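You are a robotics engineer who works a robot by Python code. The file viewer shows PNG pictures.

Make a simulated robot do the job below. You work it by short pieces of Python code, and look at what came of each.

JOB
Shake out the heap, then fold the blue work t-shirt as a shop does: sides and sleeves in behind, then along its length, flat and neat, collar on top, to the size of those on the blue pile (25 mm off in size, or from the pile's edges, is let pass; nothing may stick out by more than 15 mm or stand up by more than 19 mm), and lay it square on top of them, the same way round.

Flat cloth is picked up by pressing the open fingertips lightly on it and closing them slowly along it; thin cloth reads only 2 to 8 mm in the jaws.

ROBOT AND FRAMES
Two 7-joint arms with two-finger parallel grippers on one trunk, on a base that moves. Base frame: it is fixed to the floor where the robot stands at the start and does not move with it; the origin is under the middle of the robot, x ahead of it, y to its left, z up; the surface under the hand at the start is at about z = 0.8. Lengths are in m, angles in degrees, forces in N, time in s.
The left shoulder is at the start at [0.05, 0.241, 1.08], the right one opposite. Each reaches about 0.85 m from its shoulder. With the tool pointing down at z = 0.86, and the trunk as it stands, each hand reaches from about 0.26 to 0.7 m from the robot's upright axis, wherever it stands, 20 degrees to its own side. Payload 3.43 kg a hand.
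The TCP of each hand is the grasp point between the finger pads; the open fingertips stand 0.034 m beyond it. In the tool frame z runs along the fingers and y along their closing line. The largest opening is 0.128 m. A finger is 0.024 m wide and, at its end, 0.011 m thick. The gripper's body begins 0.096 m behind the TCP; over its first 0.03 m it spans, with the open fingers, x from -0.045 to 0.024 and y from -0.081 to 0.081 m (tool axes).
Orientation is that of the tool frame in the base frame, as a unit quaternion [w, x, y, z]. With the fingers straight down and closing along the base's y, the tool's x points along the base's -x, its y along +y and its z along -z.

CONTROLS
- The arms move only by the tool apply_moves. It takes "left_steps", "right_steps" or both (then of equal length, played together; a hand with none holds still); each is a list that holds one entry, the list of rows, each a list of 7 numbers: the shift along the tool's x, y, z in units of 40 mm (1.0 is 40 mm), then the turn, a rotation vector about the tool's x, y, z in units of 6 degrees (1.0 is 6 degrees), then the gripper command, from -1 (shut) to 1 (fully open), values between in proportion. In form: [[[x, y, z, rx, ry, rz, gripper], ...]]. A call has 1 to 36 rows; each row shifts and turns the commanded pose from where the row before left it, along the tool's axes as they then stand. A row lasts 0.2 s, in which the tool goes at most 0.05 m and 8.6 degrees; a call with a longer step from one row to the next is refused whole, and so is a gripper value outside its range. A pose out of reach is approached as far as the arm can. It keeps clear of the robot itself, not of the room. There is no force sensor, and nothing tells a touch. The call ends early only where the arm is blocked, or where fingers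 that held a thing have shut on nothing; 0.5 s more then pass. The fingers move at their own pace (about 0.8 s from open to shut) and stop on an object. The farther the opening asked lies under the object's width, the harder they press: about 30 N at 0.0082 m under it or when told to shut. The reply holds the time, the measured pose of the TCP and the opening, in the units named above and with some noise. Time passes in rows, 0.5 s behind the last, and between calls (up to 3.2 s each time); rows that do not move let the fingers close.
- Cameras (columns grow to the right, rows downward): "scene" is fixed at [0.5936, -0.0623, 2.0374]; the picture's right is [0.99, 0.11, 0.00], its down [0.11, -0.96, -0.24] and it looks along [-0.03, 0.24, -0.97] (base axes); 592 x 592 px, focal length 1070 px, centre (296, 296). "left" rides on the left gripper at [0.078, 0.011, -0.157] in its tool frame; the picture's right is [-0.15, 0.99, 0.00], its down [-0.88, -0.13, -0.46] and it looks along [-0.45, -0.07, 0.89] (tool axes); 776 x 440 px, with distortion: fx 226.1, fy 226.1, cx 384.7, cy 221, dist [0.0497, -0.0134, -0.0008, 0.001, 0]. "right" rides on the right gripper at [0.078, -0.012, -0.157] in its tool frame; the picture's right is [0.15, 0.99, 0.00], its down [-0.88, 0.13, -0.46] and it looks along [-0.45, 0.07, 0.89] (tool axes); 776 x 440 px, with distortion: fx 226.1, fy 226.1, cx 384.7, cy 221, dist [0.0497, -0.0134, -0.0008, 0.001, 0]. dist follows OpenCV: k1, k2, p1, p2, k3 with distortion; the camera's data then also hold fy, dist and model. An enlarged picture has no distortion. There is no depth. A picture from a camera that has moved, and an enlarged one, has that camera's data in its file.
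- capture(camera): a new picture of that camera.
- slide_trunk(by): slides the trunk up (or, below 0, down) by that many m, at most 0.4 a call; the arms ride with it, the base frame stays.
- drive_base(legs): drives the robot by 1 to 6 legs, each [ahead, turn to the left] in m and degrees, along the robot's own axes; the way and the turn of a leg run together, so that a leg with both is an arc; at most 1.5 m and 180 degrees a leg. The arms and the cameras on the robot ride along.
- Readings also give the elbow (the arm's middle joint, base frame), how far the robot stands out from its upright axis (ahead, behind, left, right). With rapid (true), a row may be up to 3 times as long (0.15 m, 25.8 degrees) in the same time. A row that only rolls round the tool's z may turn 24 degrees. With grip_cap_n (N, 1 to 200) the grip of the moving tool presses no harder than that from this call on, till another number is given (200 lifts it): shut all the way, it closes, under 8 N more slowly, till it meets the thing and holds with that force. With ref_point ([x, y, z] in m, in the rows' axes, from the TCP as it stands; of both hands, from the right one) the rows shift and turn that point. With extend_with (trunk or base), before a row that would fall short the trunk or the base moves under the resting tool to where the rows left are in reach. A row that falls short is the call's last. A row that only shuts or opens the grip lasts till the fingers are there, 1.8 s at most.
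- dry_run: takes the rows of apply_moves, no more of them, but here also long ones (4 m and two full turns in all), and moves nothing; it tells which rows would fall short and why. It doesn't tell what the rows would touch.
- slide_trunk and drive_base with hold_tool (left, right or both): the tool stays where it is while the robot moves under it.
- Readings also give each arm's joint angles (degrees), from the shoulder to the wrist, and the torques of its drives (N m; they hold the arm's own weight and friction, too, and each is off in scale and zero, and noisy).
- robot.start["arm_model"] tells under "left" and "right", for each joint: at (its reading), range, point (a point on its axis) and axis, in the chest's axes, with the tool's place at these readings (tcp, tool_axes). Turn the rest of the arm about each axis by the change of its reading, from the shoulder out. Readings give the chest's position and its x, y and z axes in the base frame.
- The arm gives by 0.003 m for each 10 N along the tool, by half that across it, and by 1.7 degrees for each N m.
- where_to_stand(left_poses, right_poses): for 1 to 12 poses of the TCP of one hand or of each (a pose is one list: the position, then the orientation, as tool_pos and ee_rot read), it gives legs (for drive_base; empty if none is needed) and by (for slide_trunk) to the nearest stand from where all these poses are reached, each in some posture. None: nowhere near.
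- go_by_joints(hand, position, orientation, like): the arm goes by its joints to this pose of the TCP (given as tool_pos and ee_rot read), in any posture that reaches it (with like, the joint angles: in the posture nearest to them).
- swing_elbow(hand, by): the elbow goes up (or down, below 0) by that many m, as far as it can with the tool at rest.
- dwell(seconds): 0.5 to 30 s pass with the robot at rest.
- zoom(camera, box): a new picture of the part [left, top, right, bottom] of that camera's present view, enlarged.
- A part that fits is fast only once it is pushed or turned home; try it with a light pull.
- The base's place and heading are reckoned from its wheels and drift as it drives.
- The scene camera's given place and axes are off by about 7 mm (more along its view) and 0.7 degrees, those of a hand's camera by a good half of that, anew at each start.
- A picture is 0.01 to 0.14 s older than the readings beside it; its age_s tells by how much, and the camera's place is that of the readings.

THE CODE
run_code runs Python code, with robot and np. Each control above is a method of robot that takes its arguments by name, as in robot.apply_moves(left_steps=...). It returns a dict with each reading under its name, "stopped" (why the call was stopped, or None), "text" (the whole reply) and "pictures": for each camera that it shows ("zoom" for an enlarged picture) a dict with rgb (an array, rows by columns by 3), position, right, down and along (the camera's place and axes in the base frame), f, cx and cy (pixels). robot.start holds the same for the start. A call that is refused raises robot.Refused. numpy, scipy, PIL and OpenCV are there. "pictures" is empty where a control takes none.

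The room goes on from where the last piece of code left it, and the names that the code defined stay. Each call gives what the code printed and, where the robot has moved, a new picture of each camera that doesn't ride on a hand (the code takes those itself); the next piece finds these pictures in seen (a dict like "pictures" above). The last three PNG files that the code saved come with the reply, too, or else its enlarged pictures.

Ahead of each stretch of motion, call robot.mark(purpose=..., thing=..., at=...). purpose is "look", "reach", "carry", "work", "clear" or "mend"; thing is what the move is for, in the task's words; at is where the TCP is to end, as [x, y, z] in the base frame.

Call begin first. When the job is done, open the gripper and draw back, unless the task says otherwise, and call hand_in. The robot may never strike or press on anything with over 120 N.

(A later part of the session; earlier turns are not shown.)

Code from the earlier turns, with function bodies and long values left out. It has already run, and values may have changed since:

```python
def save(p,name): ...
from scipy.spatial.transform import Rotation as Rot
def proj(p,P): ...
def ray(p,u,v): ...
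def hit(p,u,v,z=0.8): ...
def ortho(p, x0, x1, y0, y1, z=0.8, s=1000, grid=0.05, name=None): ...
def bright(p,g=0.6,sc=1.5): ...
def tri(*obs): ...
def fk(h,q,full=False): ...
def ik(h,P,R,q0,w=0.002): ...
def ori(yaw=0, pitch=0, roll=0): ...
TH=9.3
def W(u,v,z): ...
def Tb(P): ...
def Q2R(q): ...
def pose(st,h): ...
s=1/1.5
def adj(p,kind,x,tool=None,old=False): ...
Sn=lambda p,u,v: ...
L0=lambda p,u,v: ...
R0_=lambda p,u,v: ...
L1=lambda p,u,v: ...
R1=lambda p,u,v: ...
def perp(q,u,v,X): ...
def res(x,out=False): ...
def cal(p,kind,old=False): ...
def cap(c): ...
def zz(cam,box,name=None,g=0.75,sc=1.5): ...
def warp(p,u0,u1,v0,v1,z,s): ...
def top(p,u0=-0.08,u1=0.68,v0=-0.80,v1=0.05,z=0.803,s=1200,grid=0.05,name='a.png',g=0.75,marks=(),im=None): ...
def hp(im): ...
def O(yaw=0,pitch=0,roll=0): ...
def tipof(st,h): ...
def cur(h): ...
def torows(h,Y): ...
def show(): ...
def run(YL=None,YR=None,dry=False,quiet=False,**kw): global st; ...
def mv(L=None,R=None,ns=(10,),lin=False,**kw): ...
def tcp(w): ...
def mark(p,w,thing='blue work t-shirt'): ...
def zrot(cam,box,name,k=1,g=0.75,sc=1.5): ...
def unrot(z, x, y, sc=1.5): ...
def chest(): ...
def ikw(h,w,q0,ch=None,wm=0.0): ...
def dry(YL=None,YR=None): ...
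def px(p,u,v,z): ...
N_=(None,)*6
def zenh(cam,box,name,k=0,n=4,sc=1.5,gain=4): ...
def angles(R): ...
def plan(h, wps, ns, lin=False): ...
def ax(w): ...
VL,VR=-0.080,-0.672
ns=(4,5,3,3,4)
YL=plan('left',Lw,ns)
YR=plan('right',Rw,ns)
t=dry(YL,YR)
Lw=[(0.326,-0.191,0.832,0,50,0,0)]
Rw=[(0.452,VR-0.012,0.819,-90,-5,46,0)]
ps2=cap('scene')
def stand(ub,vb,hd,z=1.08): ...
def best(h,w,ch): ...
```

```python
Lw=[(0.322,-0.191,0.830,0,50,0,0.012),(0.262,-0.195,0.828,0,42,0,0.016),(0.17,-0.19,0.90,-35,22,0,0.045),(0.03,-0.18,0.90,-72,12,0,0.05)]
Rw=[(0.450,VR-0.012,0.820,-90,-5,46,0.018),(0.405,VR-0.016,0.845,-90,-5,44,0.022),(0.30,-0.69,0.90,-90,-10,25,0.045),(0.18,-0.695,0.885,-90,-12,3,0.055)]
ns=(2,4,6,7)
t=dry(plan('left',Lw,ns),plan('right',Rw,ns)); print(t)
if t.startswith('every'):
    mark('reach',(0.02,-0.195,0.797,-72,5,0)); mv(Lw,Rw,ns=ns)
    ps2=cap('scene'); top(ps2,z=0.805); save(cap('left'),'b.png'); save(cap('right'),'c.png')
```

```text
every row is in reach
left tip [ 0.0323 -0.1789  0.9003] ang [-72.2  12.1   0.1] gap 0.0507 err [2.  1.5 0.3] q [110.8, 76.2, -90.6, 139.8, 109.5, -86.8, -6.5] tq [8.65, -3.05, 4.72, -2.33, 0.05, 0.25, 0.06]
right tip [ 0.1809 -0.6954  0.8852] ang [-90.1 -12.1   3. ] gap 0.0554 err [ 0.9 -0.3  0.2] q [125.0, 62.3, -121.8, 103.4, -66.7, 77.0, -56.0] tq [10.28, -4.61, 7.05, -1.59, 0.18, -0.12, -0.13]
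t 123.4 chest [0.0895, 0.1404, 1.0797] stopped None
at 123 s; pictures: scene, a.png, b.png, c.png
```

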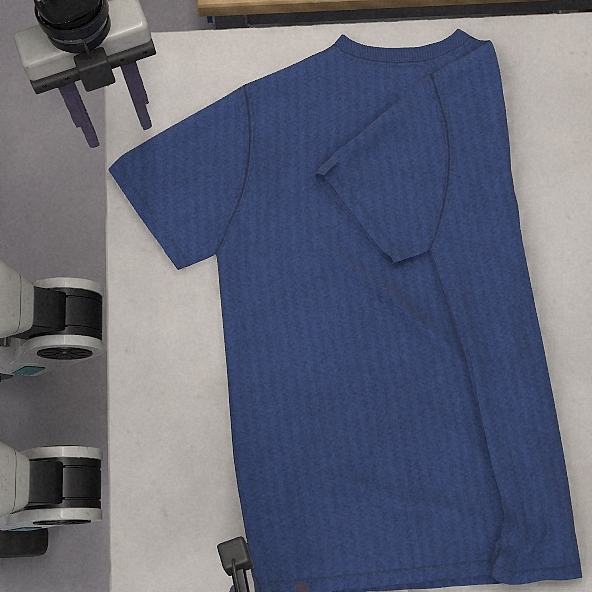

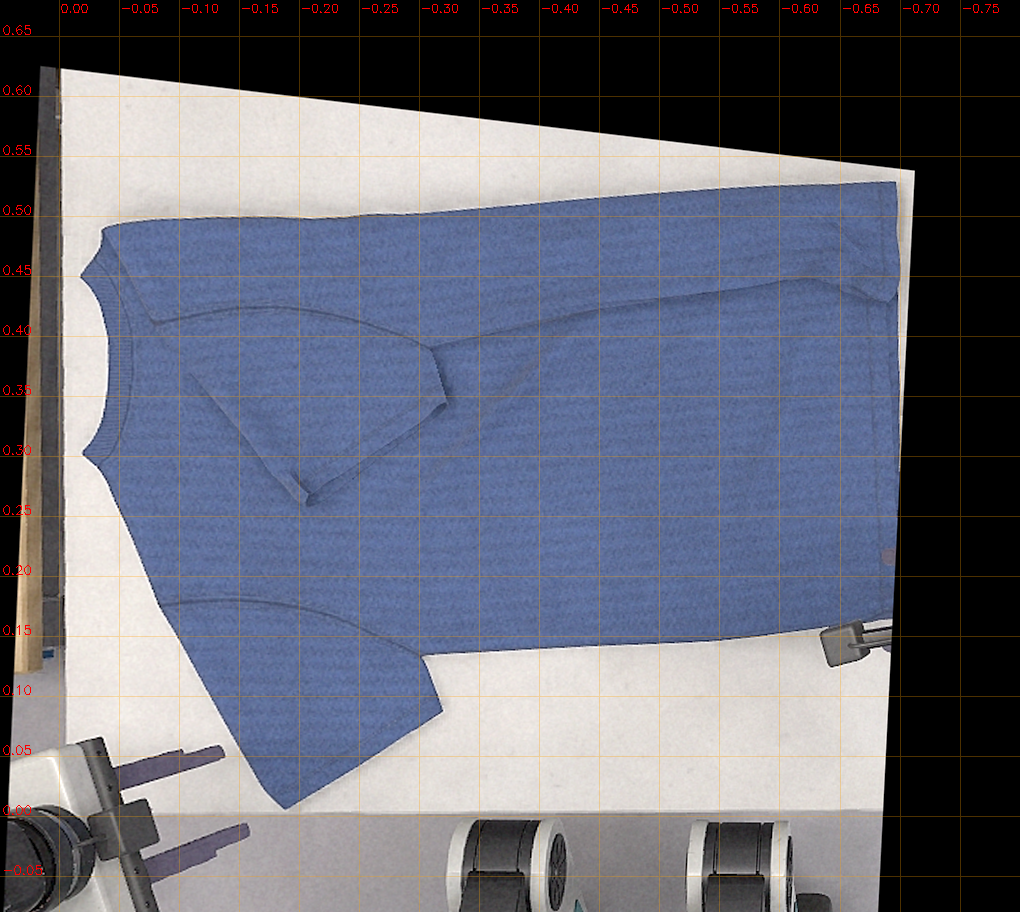

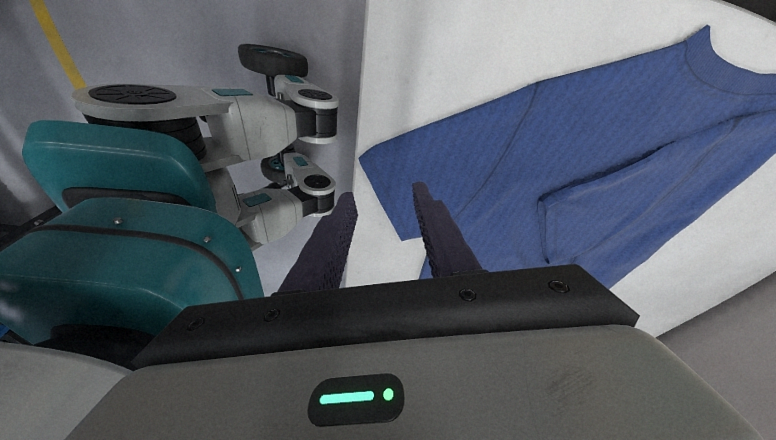

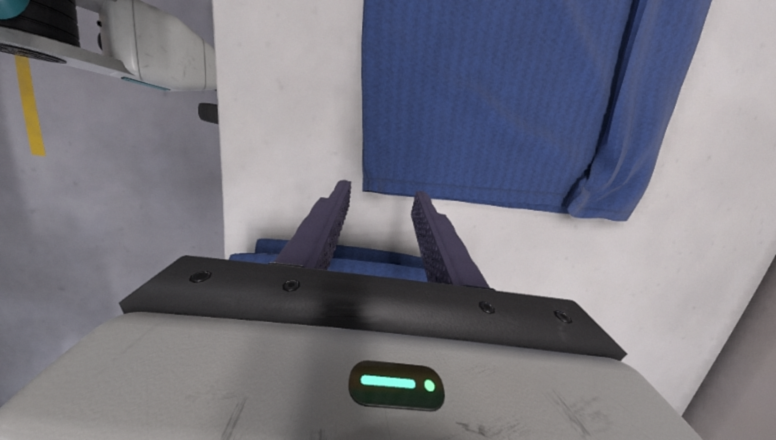

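```python
z24=zz('right',[520,100,700,250],'a.png'); z25=zz('scene',[470,480,592,592],'b.png')
z26=zz('right',[300,110,480,250]); top(z26,0.12,0.26,-0.76,-0.60,z=0.80,s=5000,grid=0.01,name='c.png');
pl4=cap('left'); print('cuff corner',Tb(hit(pl4,360,158,0.80)), 'hem corner',Tb(hit(cap('right'),364,190,0.80)))
```

```text
cuff corner [ 0.00596764 -0.1867032   0.8       ] hem corner [ 0.16471669 -0.69990549  0.8       ]
at 123 s; pictures: a.png, b.png, c.png
```

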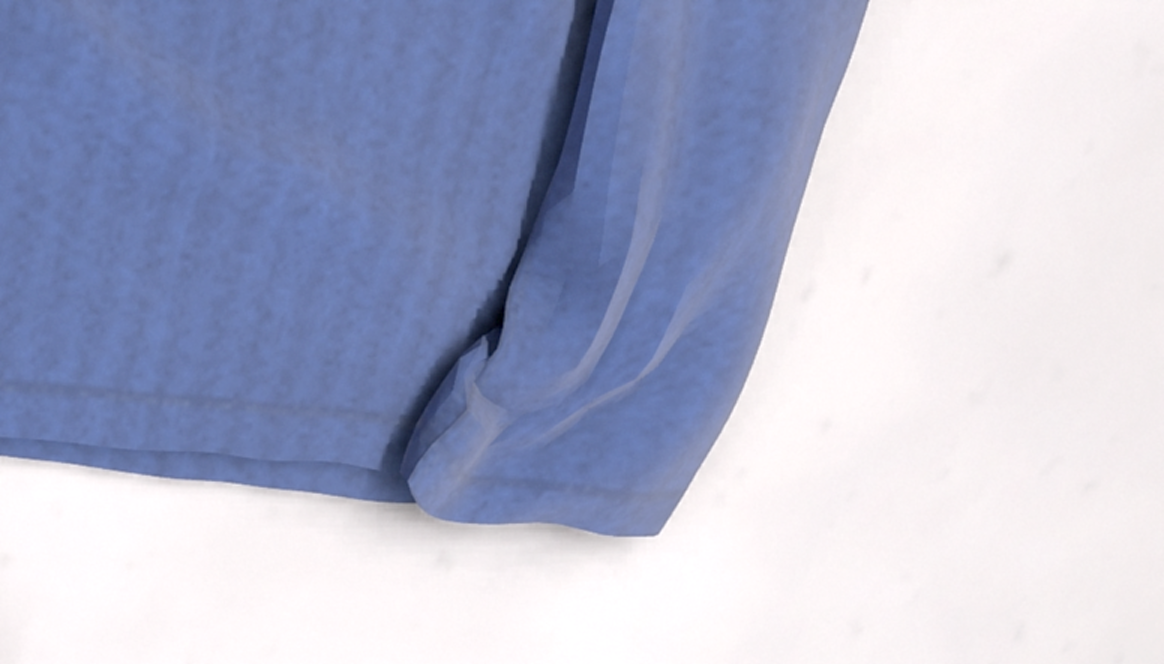

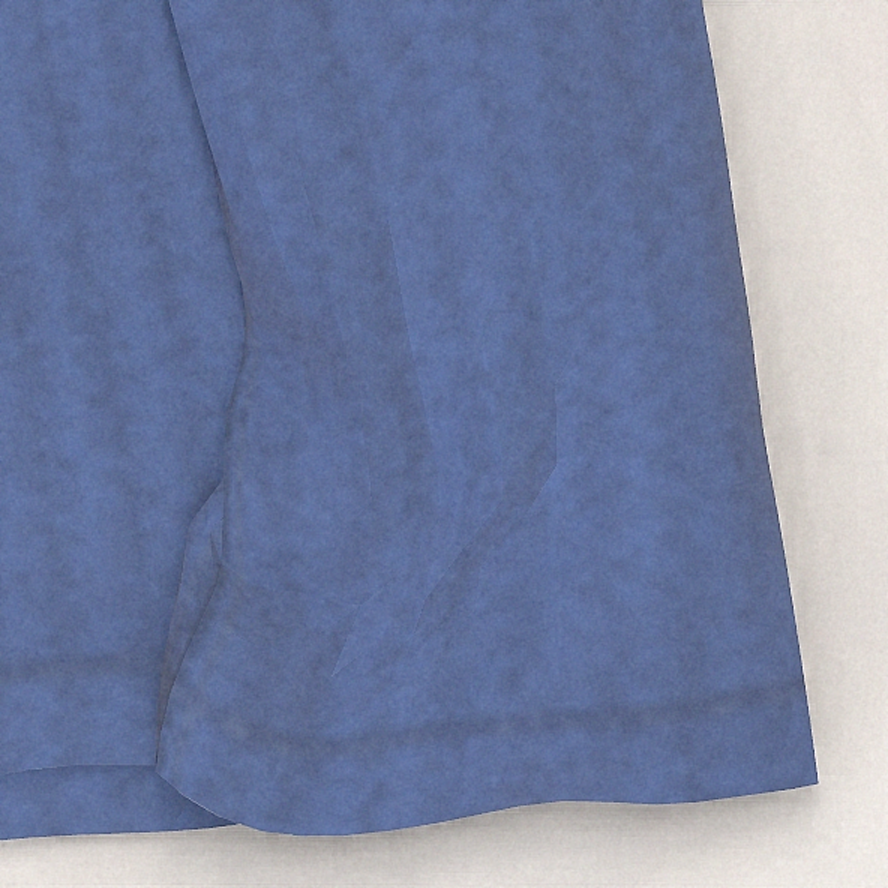

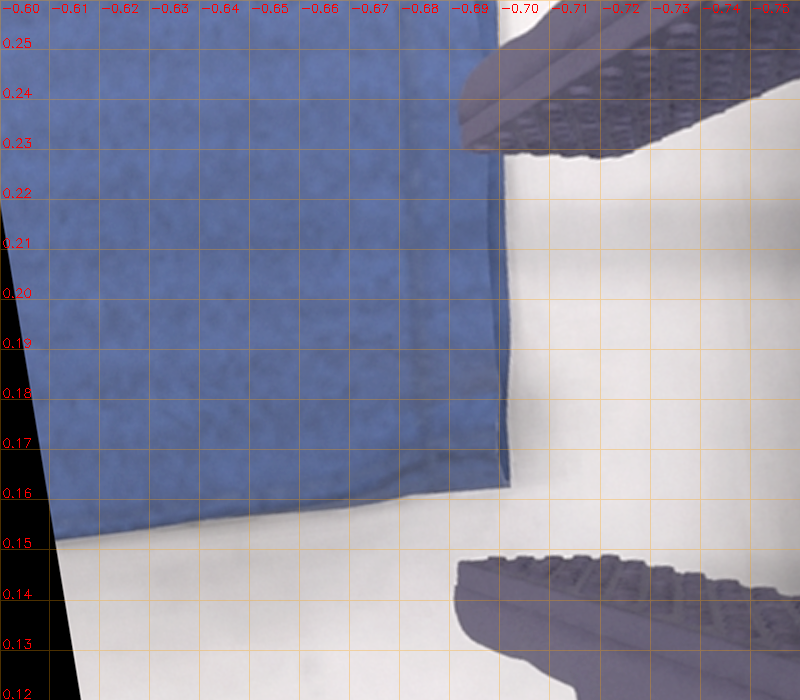

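```python
for nm,a,b in [('flap corner',(409,485),(158,768)),('flap hem',(455,522),(285,833)),('fold corner',(658,535),(817,783)),('kink',(503,400),(222,570)),('ridge',(655,362),(556,465)),('back hem',(378,470),(150,766))]:
    X,e=tri((z24,a[0]*s,a[1]*s),(z25,b[0]*s,b[1]*s)); print(nm,np.round(Tb(X),4),e)
def clean(t): return t.replace('another posture of the arm reaches the last pose','').replace('with extend_with the robot looks for a place from which the rows are in reach','').replace(' (1 is at the shoulder)','')
for ub,ro,pit in [(-0.04,-20,10),(-0.05,-30,10),(-0.04,-10,25),(-0.06,-35,15),(-0.03,0,30)]:
    Lw=[(0.02,-0.195,0.80,-80,5,0,0.05),(0.005,-0.20,0.86,-85,pit/2,ro/2,0),(ub,-0.235,0.915,-90,pit,ro,0),(0.10,-0.235,0.99,-90,10,ro,0),(0.30,-0.235,0.84,-90,5,-25,0)]
    Rw=[(0.18,-0.688,0.80,-90,-5,0,0.05),(0.15,-0.695,0.83,-90,-8,0,0),(0.04,-0.73,0.85,-90,-10,-10,0),(0.10,-0.73,0.865,-90,-10,-15,0),(0.18,-0.73,0.825,-90,-10,-25,0)]
    ns=(4,4,6,7,8); print(ub,ro,pit,clean(dry(plan('left',Lw,ns),plan('right',Rw,ns))))
```

```text
flap corner [ 0.4271 -0.6899  0.8126] [0.0001, 0.0001]
flap hem [ 0.4456 -0.6995  0.8128] [0.0007, 0.0007]
fold corner [ 0.5308 -0.6967  0.7997] [0.0004, 0.0004]
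kink [ 0.4381 -0.6617  0.8208] [0.0006, 0.0006]
ridge [ 0.4933 -0.6466  0.8098] [0.0013, 0.0013]
back hem [ 0.4286 -0.6888  0.7991] [0.0007, 0.0007]
-0.04 -20 10 left hand would fall short: row 28, 29 (row 28: joint 6 at its end; short by 0.019 m and 1.0 degrees; no clear posture reaches the last pose from here; it does with the base 0.1 m ahead and 0.0 to the left; it does with the tool turned by [23.0, -18.0, -7.0] degrees about the base axes; )
-0.05 -30 10 left hand would fall short: row 27, 28, 29 (row 27: joint 6 at its end; short by 0.005 m and 0.0 degrees; no clear posture reaches the last pose from here; it does with the base 0.1 m ahead and 0.0 to the left; it does with the tool turned by [23.0, -18.0, -7.0] degrees about the base axes; )
-0.04 -10 25 left hand would fall short: row 28, 29 (row 28: joint 6 at its end; short by 0.017 m and 1.0 degrees; no clear posture reaches the last pose from here; it does with the base 0.1 m ahead and 0.0 to the left; it does with the tool turned by [23.0, -18.0, -7.0] degrees about the base axes; )
-0.06 -35 15 left hand would fall short: row 27, 28, 29 (row 27: joint 6 at its end; short by 0.01 m and 0.0 degrees; no clear posture reaches the last pose from here; it does with the base 0.1 m ahead and 0.0 to the left; it does with the tool turned by [23.0, -18.0, -7.0] degrees about the base axes; )
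-0.03 0 30 left hand would fall short: row 8, 10, 11, 12, 27, 28, 29 (row 8: joint 4 at its end; short by 0.009 m and 1.0 degrees; no clear posture reaches the last pose from here; it does with the base 0.1 m ahead and 0.0 to the left; it does with the tool turned by [23.0, -18.0, -7.0] degrees about the base axes; )
at 123 s; pictures: scene
```

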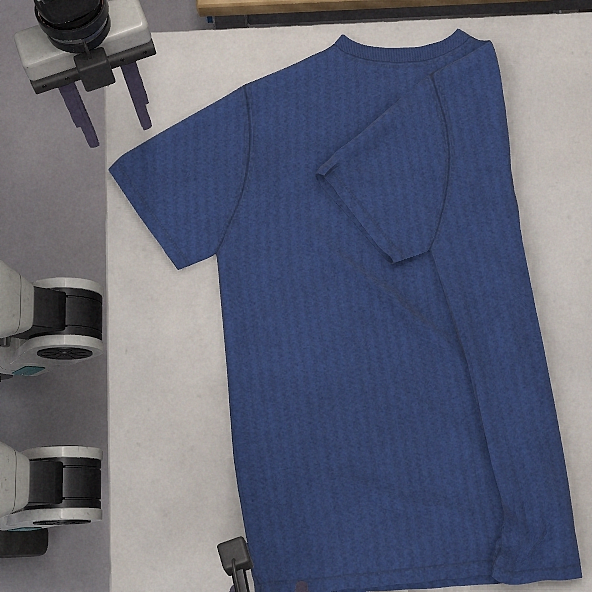

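```python
Lw=[(0.028,-0.195,0.83,-72,6,2,0.044),(0.028,-0.196,0.7965,-72,3,4,0.044),N_+(0.0,),None]
Rw=[(0.177,-0.686,0.83,-88,-6,3,0.044),(0.177,-0.685,0.7965,-88,-2,4,0.044),N_+(0.0,),None]
ns=(3,3,6,2)
t=dry(plan('left',Lw,ns),plan('right',Rw,ns)); print(t)
if t.startswith('every'):
    mv(Lw,Rw,ns=ns); zz('left',[290,90,480,260],'a.png'); zz('right',[290,90,480,260],'b.png')
```

```text
every row is in reach
left tip [ 0.0315 -0.1959  0.8025] ang [-72.6   3.    4.4] gap 0.0085 err [3.2 0.6 6. ] q [99.0, 62.4, -102.2, 144.0, 84.3, -82.0, 9.9] tq [6.11, -1.33, 1.18, -0.58, -0.08, 0.0, 0.0]
right tip [ 0.1788 -0.6842  0.8021] ang [-88.   -2.2   4.5] gap 0.0071 err [1.3 0.9 5.6] q [115.0, 56.6, -123.4, 109.5, -82.6, 69.6, -44.5] tq [7.36, -2.29, 3.35, -0.82, 0.15, 0.28, -0.14]
t 132.9 chest [0.0882, 0.1401, 1.0807] stopped None
at 133 s; pictures: scene, a.png, b.png
```

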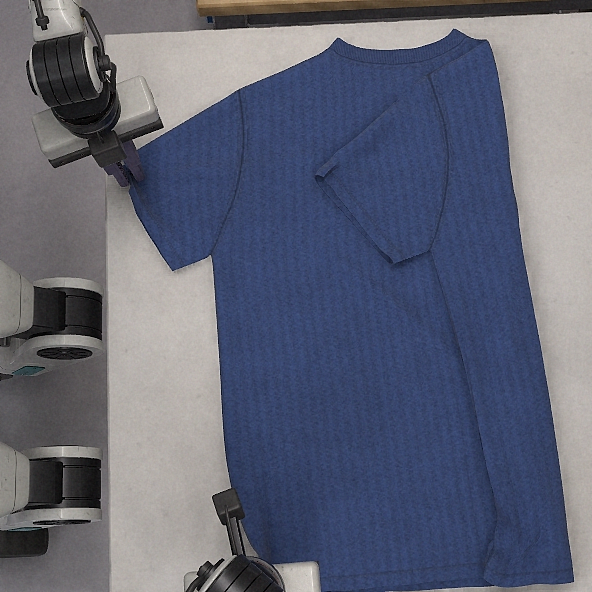

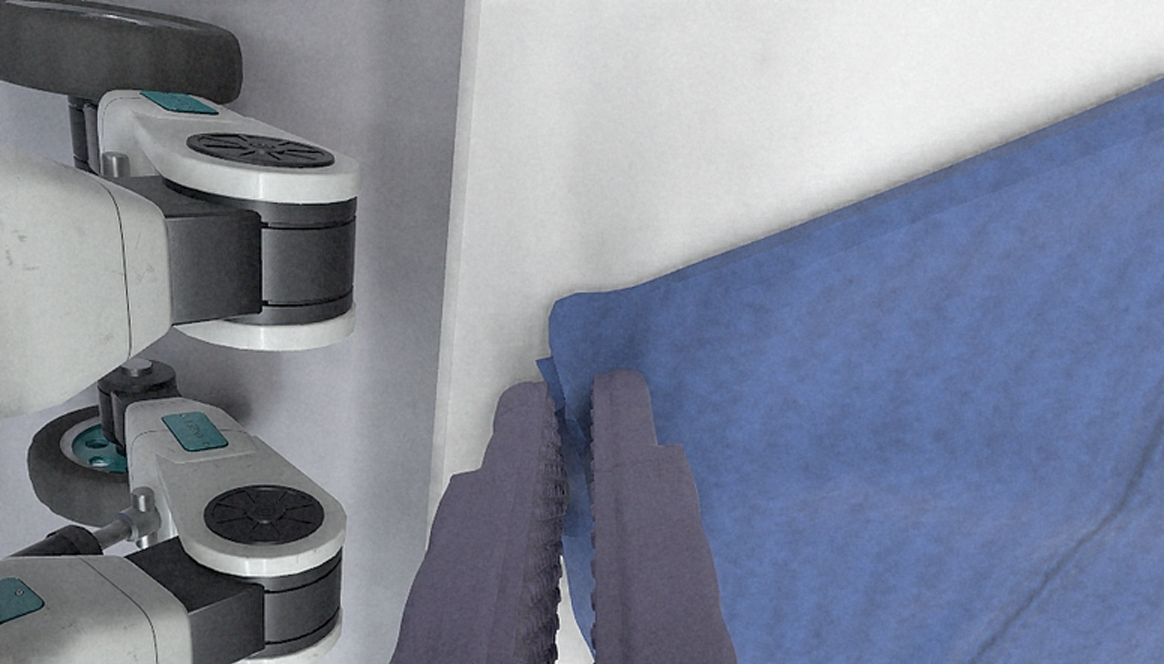

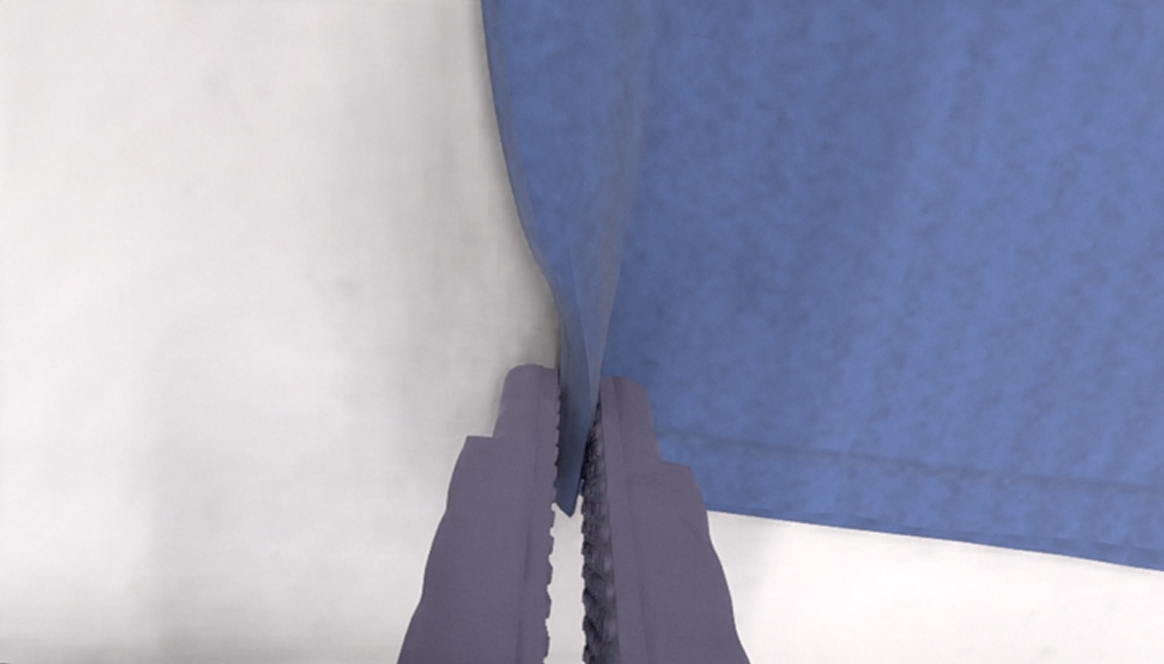

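```python
Lw=[(0.025,-0.196,0.835,-76,6,-4,0),(-0.043,-0.198,0.895,-86,12,-28,0)]
Rw=[(0.168,-0.686,0.822,-88,-4,0,0),(0.064,-0.688,0.848,-90,-8,-12,0)]
ns=(3,8)
YL=plan('left',Lw,ns); YR=plan('right',Rw,ns); print(np.round(np.linalg.norm(YL[:,:3]-YR[:,:3],axis=1),3)); t=dry(YL,YR); print(t)
if t.startswith('every'):
    mark('work',Lw[-1]); run(YL,YR)
    ps2=cap('scene'); top(ps2,z=0.805); zz('left',[290,90,480,260],'b.png'); zz('right',[290,90,480,260],'c.png')
```

```text
[0.511 0.511 0.511 0.51  0.509 0.508 0.506 0.505 0.505 0.504 0.504]
every row is in reach
left tip [-0.0415 -0.1971  0.8949] ang [-86.6  12.  -28.1] gap 0.0037 err [ 1.6  1.  -0.2] q [104.6, 68.2, -95.8, 128.6, 129.6, -92.9, -20.9] tq [11.33, -2.18, 5.85, -1.26, 0.66, -0.17, -0.02]
right tip [ 0.0647 -0.6875  0.8478] ang [-90.2  -8.1 -12.3] gap 0.0034 err [ 0.8  0.6 -0.2] q [121.4, 67.2, -121.1, 116.6, -65.8, 86.4, -45.4] tq [9.73, -3.68, 6.73, -1.38, 0.35, 0.25, -0.09]
t 136.2 chest [0.0895, 0.1403, 1.0786] stopped None
at 136 s; pictures: scene, a.png, b.png, c.png
```

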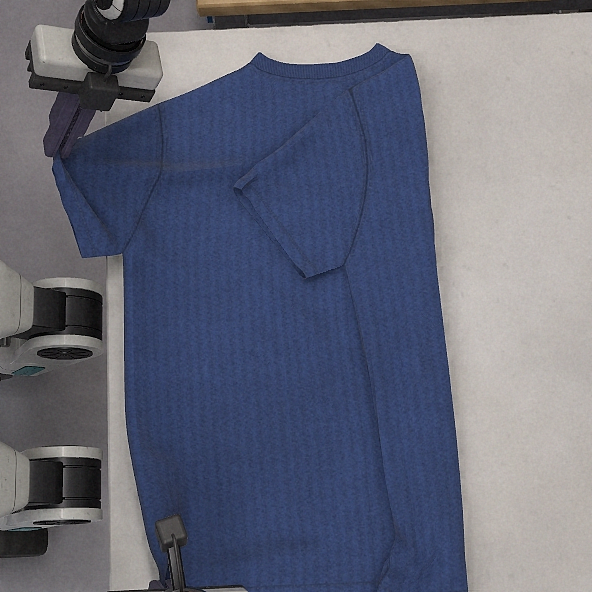

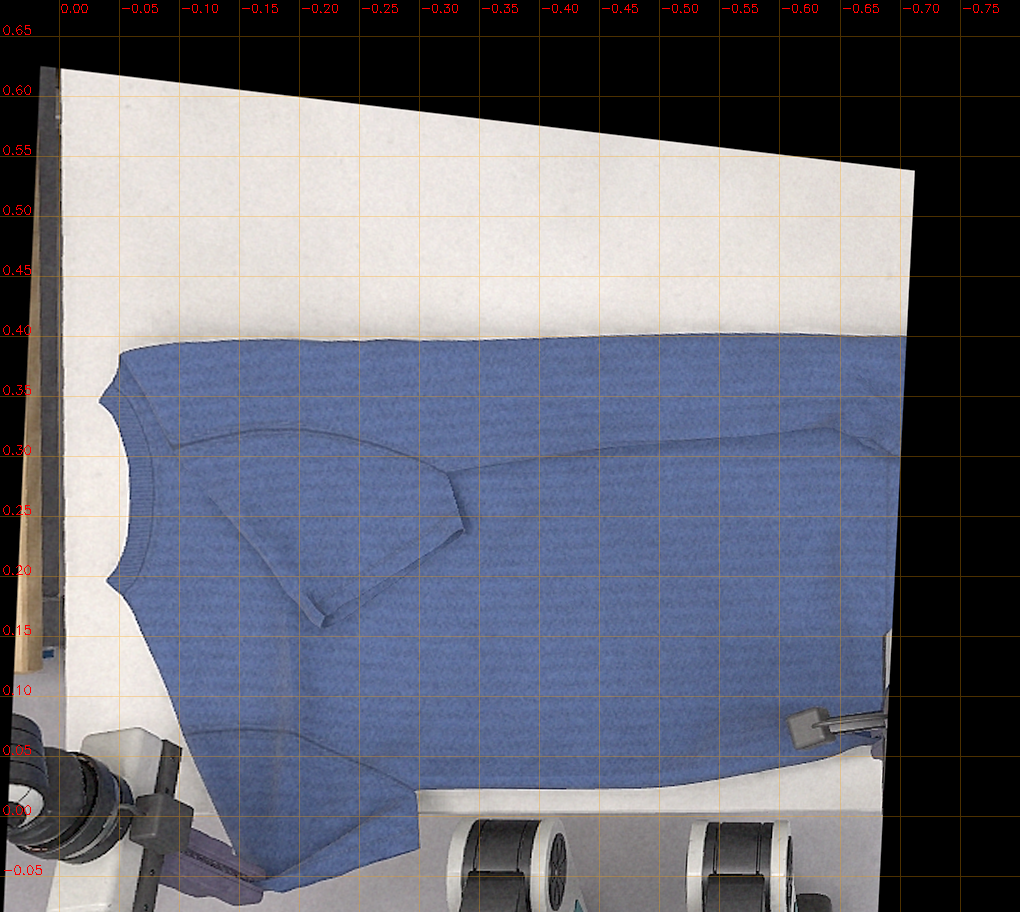

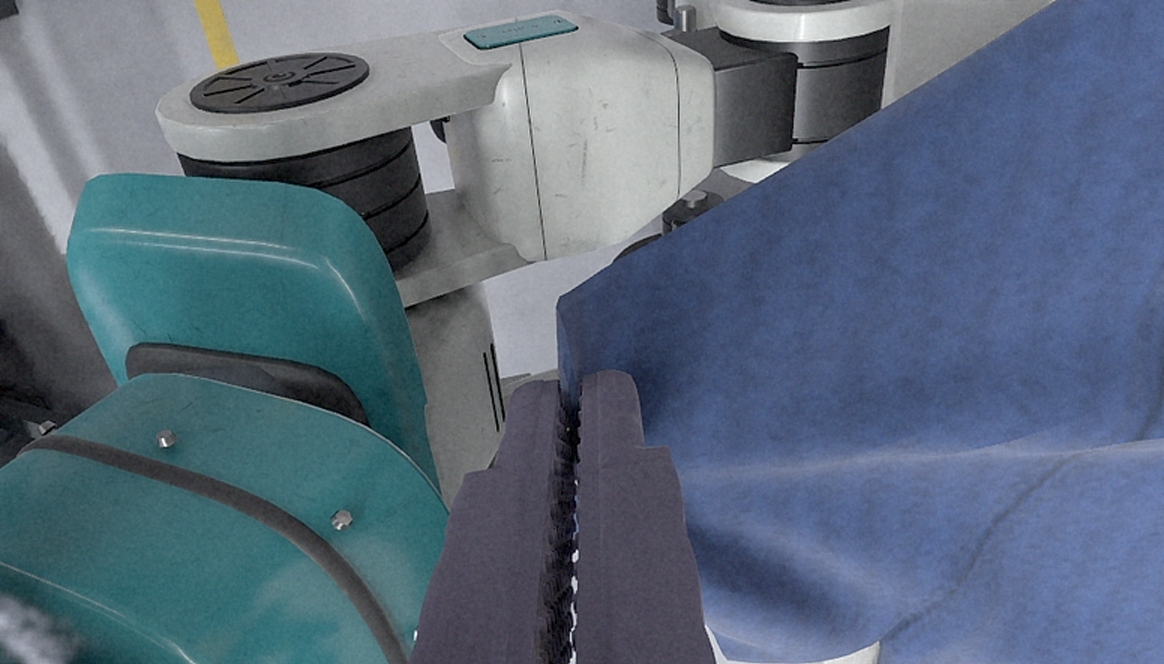

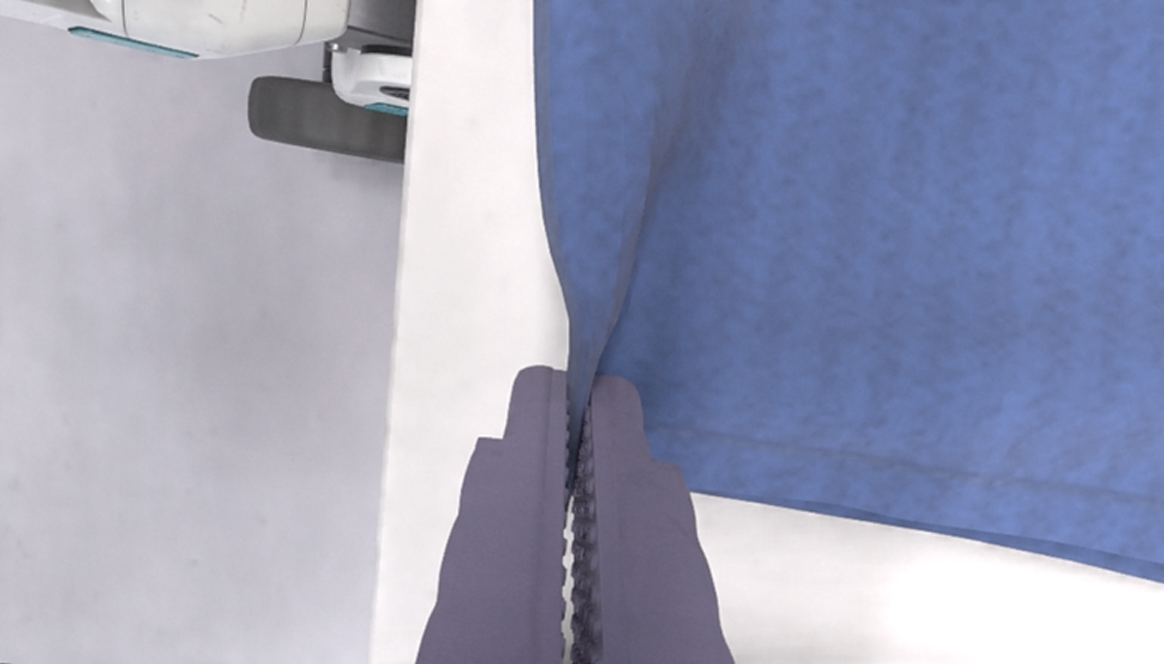

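```python
Lw=[(0.04,-0.203,0.955,-88,12,-22,0),(0.125,-0.206,0.97,-90,10,-15,0),(0.21,-0.207,0.92,-90,8,-10,0),(0.272,-0.207,0.84,-90,6,-8,0)]
Rw=[(0.09,-0.691,0.858,-90,-8,-14,0),(0.12,-0.692,0.862,-90,-8,-17,0),(0.146,-0.693,0.847,-90,-8,-20,0),(0.163,-0.694,0.825,-90,-8,-24,0)]
ns=(4,4,4,5)
YL=plan('left',Lw,ns); YR=plan('right',Rw,ns); print(np.round(np.linalg.norm(YL[:,:3]-YR[:,:3],axis=1),3)); t=dry(YL,YR); print(t)
if t.startswith('every'):
    mark('work',Lw[-1]); run(YL,YR)
    ps2=cap('scene'); top(ps2,z=0.807); save(cap('left'),'b.png'); save(cap('right'),'c.png')
```

```text
[0.503 0.502 0.501 0.5   0.499 0.498 0.498 0.498 0.497 0.496 0.496 0.496
 0.496 0.496 0.498 0.499 0.499]
every row is in reach
left tip [ 0.2731 -0.2082  0.8391] ang [-90.4   6.   -8.2] gap 0.0037 err [ 1.5 -1.  -0.9] q [96.1, 31.6, -96.2, 67.8, 105.7, -92.3, -53.3] tq [22.04, -0.49, 6.36, -0.31, 0.07, 0.09, 0.02]
right tip [ 0.1634 -0.6936  0.8253] ang [-90.   -8.3 -24. ] gap 0.0034 err [0.3 0.3 0.2] q [107.0, 44.1, -120.1, 77.2, -55.6, 93.3, -63.0] tq [14.66, -1.16, 6.21, -1.36, 0.32, 0.35, -0.1]
t 140.2 chest [0.0895, 0.1404, 1.08] stopped None
at 140 s; pictures: scene, a.png, b.png, c.png
```

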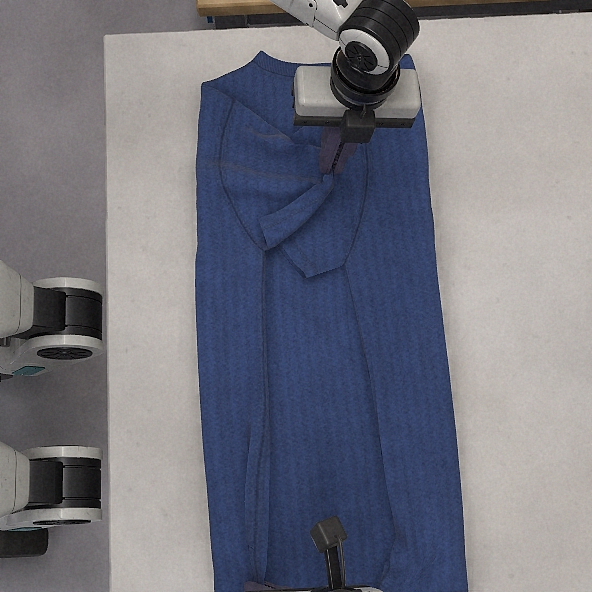

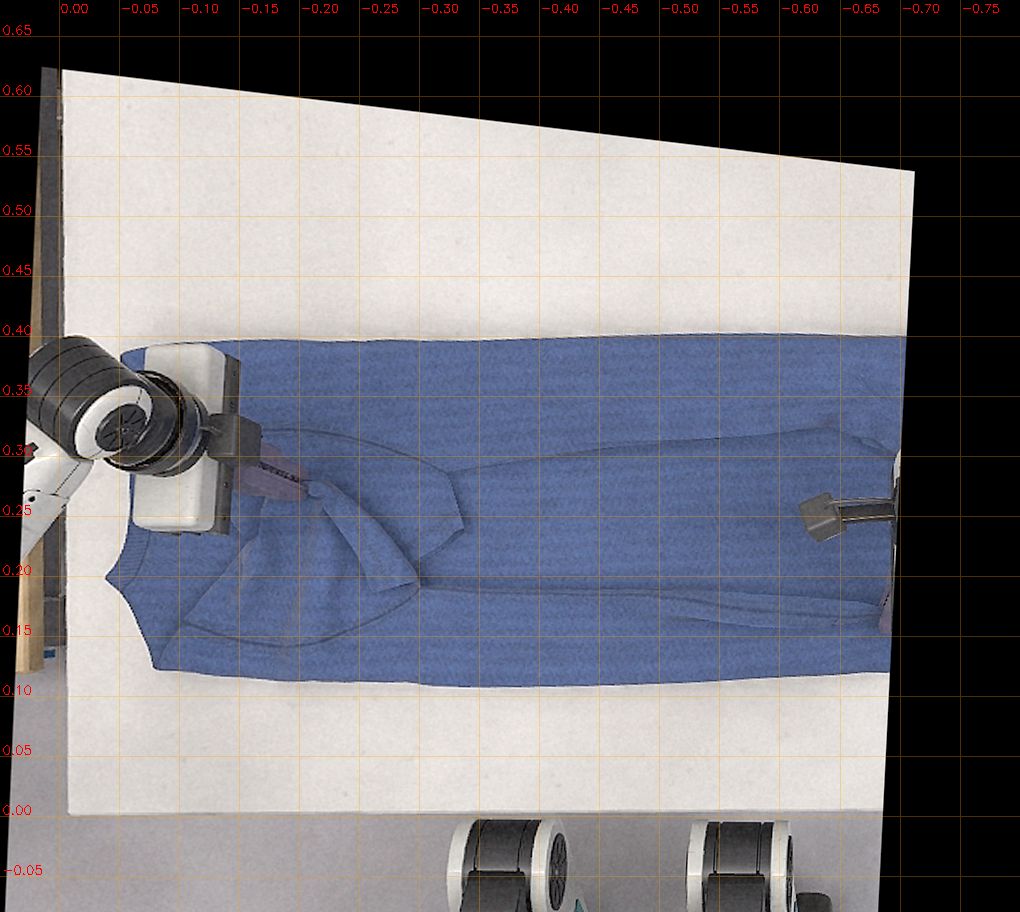

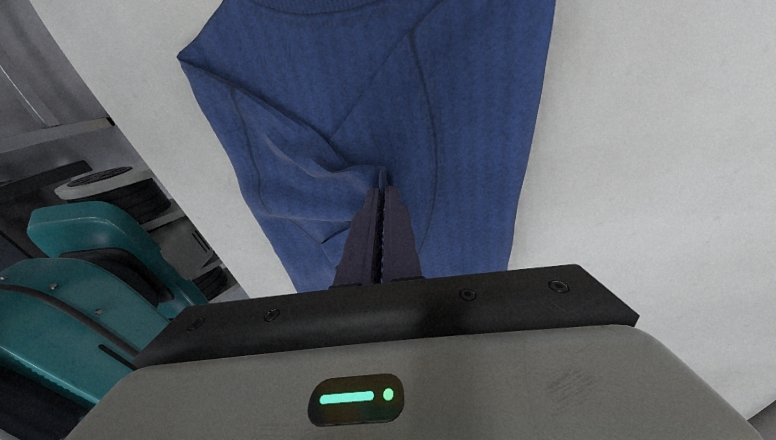

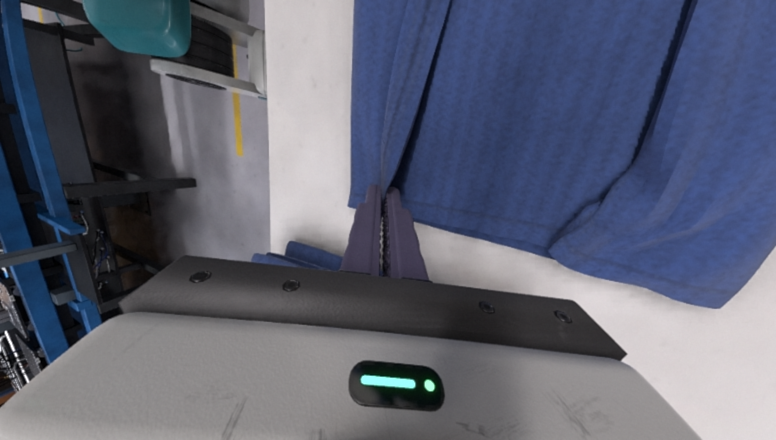

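```python
Lw=[(0.308,-0.205,0.826,-90,6,-10,0)]
Rw=[(0.180,-0.698,0.817,-90,-8,-28,0)]
t=dry(plan('left',Lw,(4,)),plan('right',Rw,(4,))); print(t)
if t.startswith('every'):
    mv(Lw,Rw,ns=(4,))
    ps2=cap('scene'); top(ps2,z=0.807); zz('left',[200,30,500,270],'b.png'); zz('right',[270,30,520,260],'c.png')
```

```text
every row is in reach
left tip [ 0.3104 -0.2059  0.8258] ang [-90.4   6.3  -9.6] gap 0.0037 err [ 2.3 -0.4 -0.2] q [93.4, 22.9, -95.7, 48.9, 105.1, -94.6, -63.1] tq [23.74, -0.75, 5.45, -0.97, 0.08, -0.13, -0.03]
right tip [ 0.1808 -0.6983  0.8174] ang [-90.1  -8.2 -27.9] gap 0.0034 err [ 0.8 -0.3  0.4] q [102.5, 38.2, -119.7, 64.6, -53.6, 98.2, -68.3] tq [15.63, -1.34, 5.36, -1.96, 0.29, 0.45, -0.13]
t 142.2 chest [0.0894, 0.1404, 1.08] stopped None
at 142 s; pictures: scene, a.png, b.png, c.png
```

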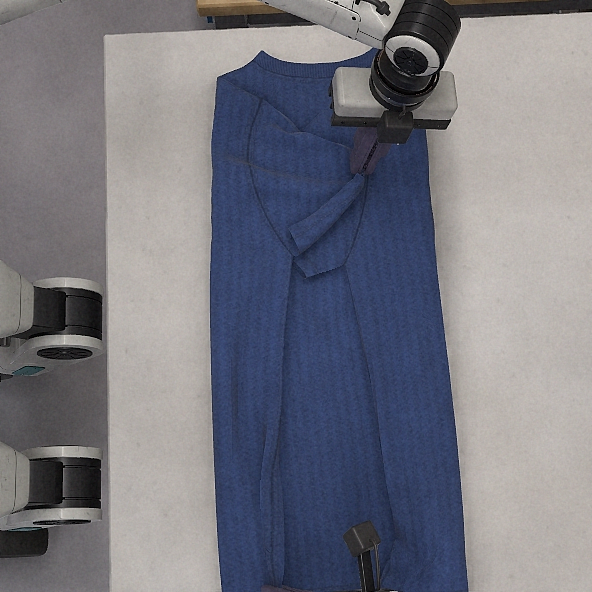

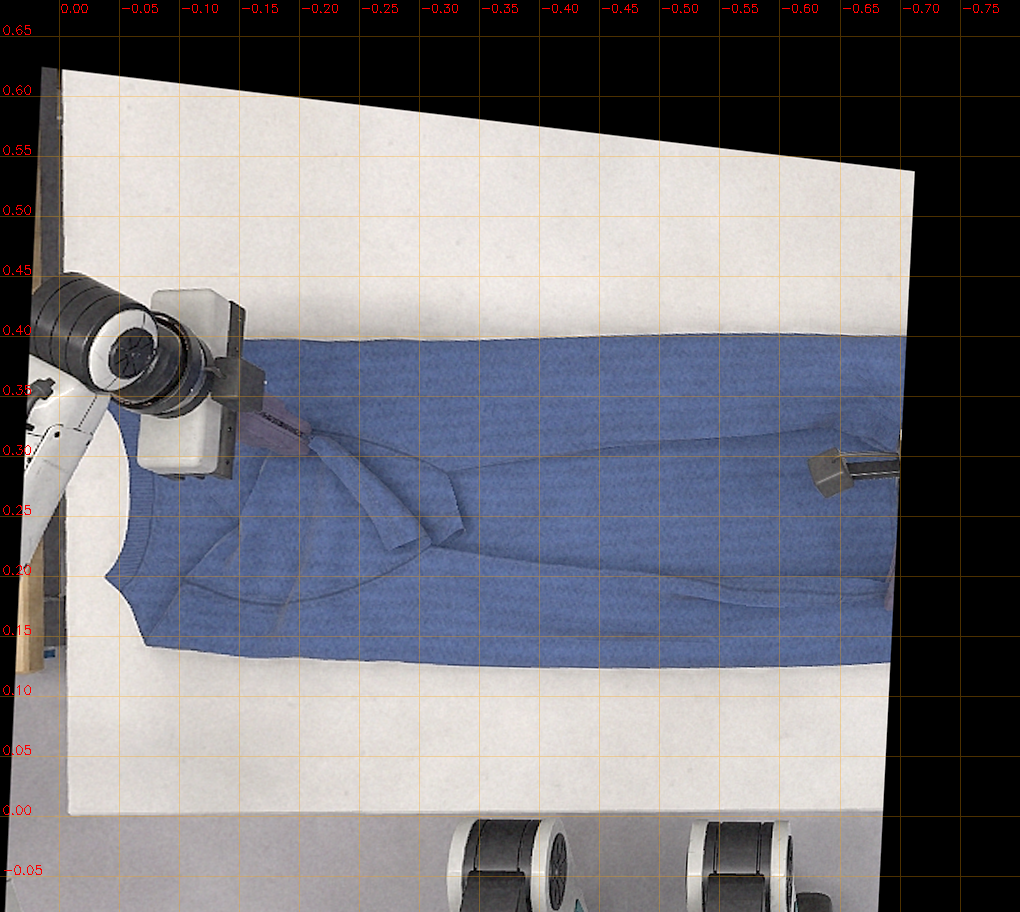

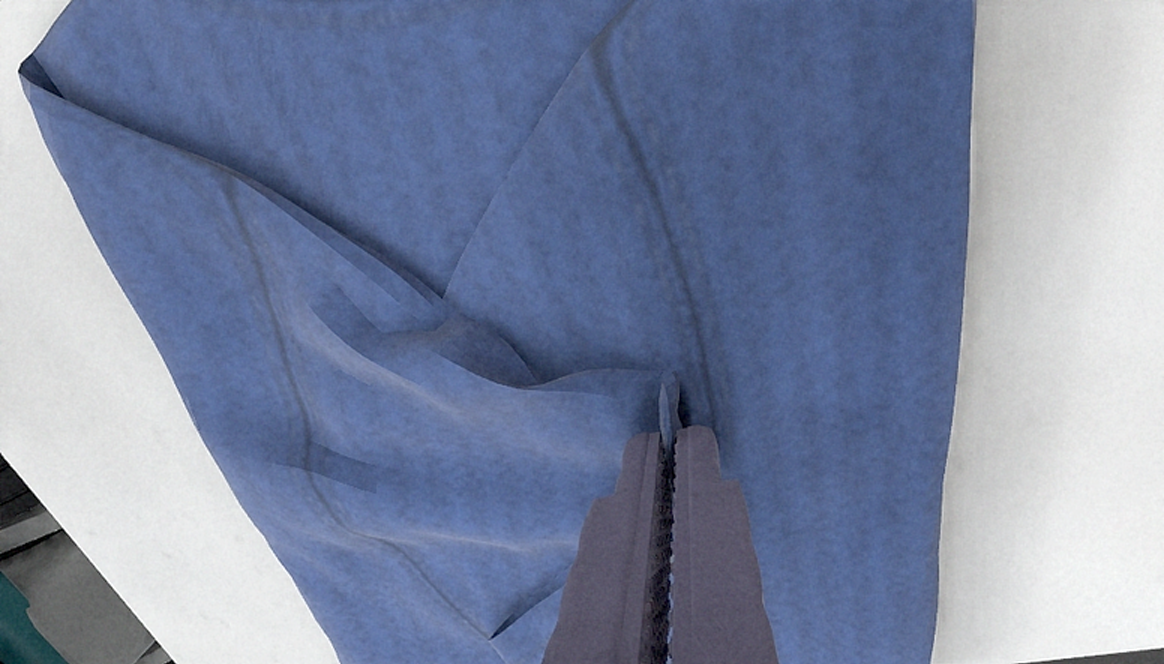

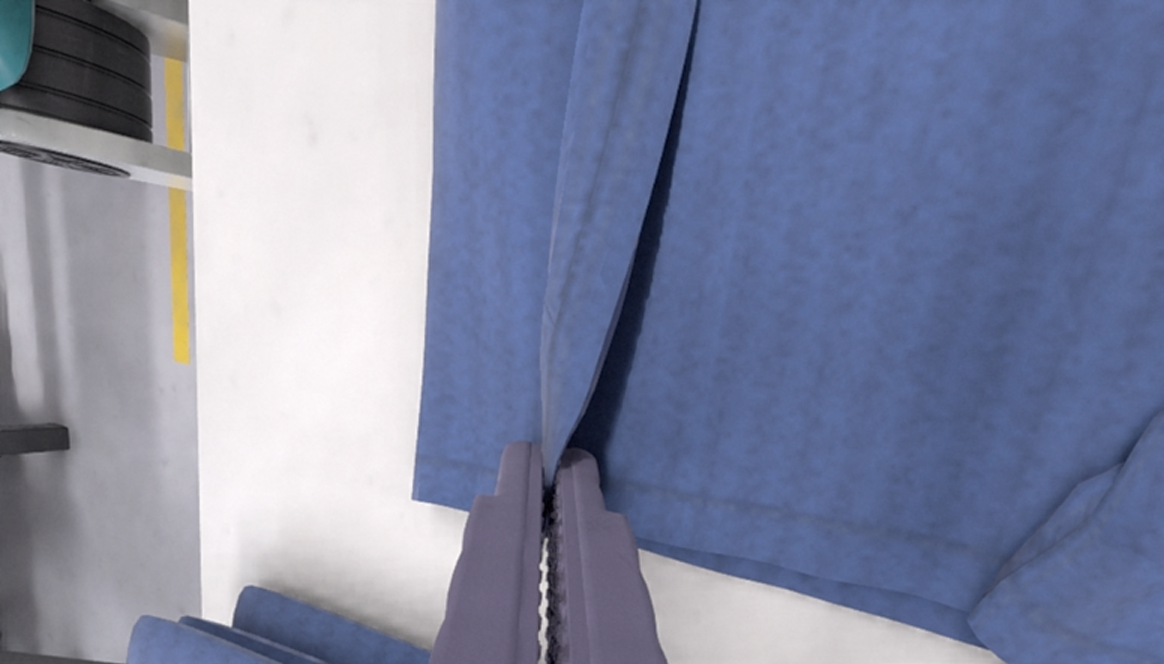

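```python
Lw=[(0.309,-0.214,0.826,-90,6,-10,0.013),(0.345,-0.228,0.828,-90,6,-6,0.016),(0.33,-0.25,0.93,-65,18,0,0.04),(0.22,-0.22,1.04,-30,20,0,0.06)]
Rw=[(0.181,-0.698,0.818,-90,-8,-28,0.013),(0.22,-0.70,0.823,-90,-8,-24,0.016),(0.21,-0.70,0.92,-70,-5,-10,0.04),(0.16,-0.70,1.02,-35,5,0,0.06)]
ns=(2,3,4,6)
t=dry(plan('left',Lw,ns),plan('right',Rw,ns)); print(t)
if t.startswith('every'):
    mark('clear',Lw[-1]); mv(Lw,Rw,ns=ns)
    ps2=cap('scene'); top(ps2,z=0.807); save(cap('left'),'b.png'); save(cap('right'),'c.png')
```

```text
every row is in reach
Traceback (most recent call last):
  File "code65", line 7, in <module>
    mark('clear',Lw[-1]); mv(Lw,Rw,ns=ns)
                          ~~^^^^^^^^^^^^^
  File "code13", line 61, in mv
    return run(plan('left',L,ns,lin) if L else None,plan('right',R,ns,lin) if R else None,**kw)
  File "code13", line 55, in run
    r=robot.apply_moves(**args,**kw); st=r
Refused: row 8 steps farther than a row can; nothing moved
at 142 s; pictures: scene
```

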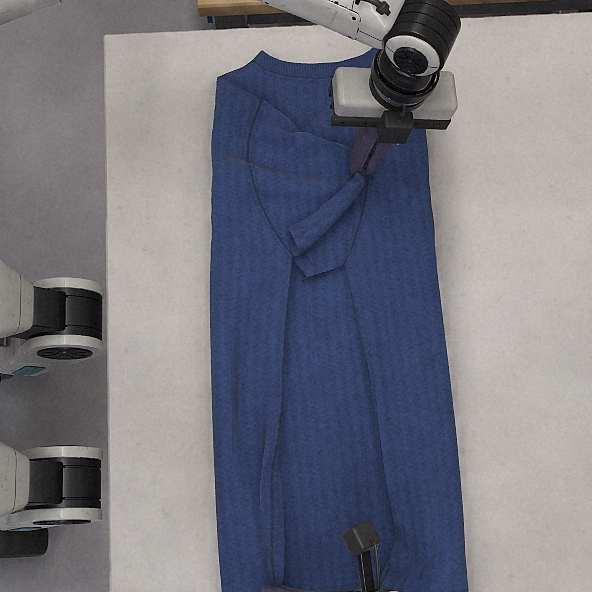

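```python
def steps(h,Y):
    a=np.array(torows(h,Y)[0]); return round(np.linalg.norm(a[:,:3],axis=1).max()*0.04,3),round(np.linalg.norm(a[:,3:6],axis=1).max()*6,1)
def go(Lw,Rw,ns,purpose=None,thing='blue work t-shirt',**kw):
    YL=plan('left',Lw,ns) if Lw else None; YR=plan('right',Rw,ns) if Rw else None
    ss=[steps(h,Y) for h,Y in (('left',YL),('right',YR)) if Y is not None]; t=dry(YL,YR); print(ss,clean(t))
    if not t.startswith('every') or max(a for a,b in ss)>0.0499 or max(b for a,b in ss)>8.55: print('NOT RUN'); return False
    if purpose: mark(purpose,(YL if YL is not None else YR)[-1],thing)
    run(YL,YR,**kw); return True
if go(Lw,Rw,(2,3,6,7),'clear'):
    ps2=cap('scene'); top(ps2,z=0.807); save(cap('left'),'b.png'); save(cap('right'),'c.png')
```

```text
[(np.float64(0.031), np.float64(6.6)), (np.float64(0.022), np.float64(7.3))] every row is in reach
left tip [ 0.2226 -0.2196  1.0396] ang [-30.3  20.2  -0. ] gap 0.0595 err [ 2.4  0.9 -0.4] q [122.1, 48.6, -91.8, 101.7, 107.0, -88.8, 25.9] tq [15.38, -2.99, 6.39, -3.04, -0.05, 0.25, -0.03]
right tip [ 0.1612 -0.7011  1.0199] ang [-35.2   4.9  -0. ] gap 0.0605 err [ 1.4 -0.8 -0.1] q [134.2, 53.3, -109.2, 100.4, -66.7, 101.4, -100.9] tq [10.5, -4.58, 6.16, -2.92, -0.02, 0.11, -0.16]
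t 146.3 chest [0.0896, 0.1405, 1.0808] stopped None
at 146 s; pictures: scene, a.png, b.png, c.png
```

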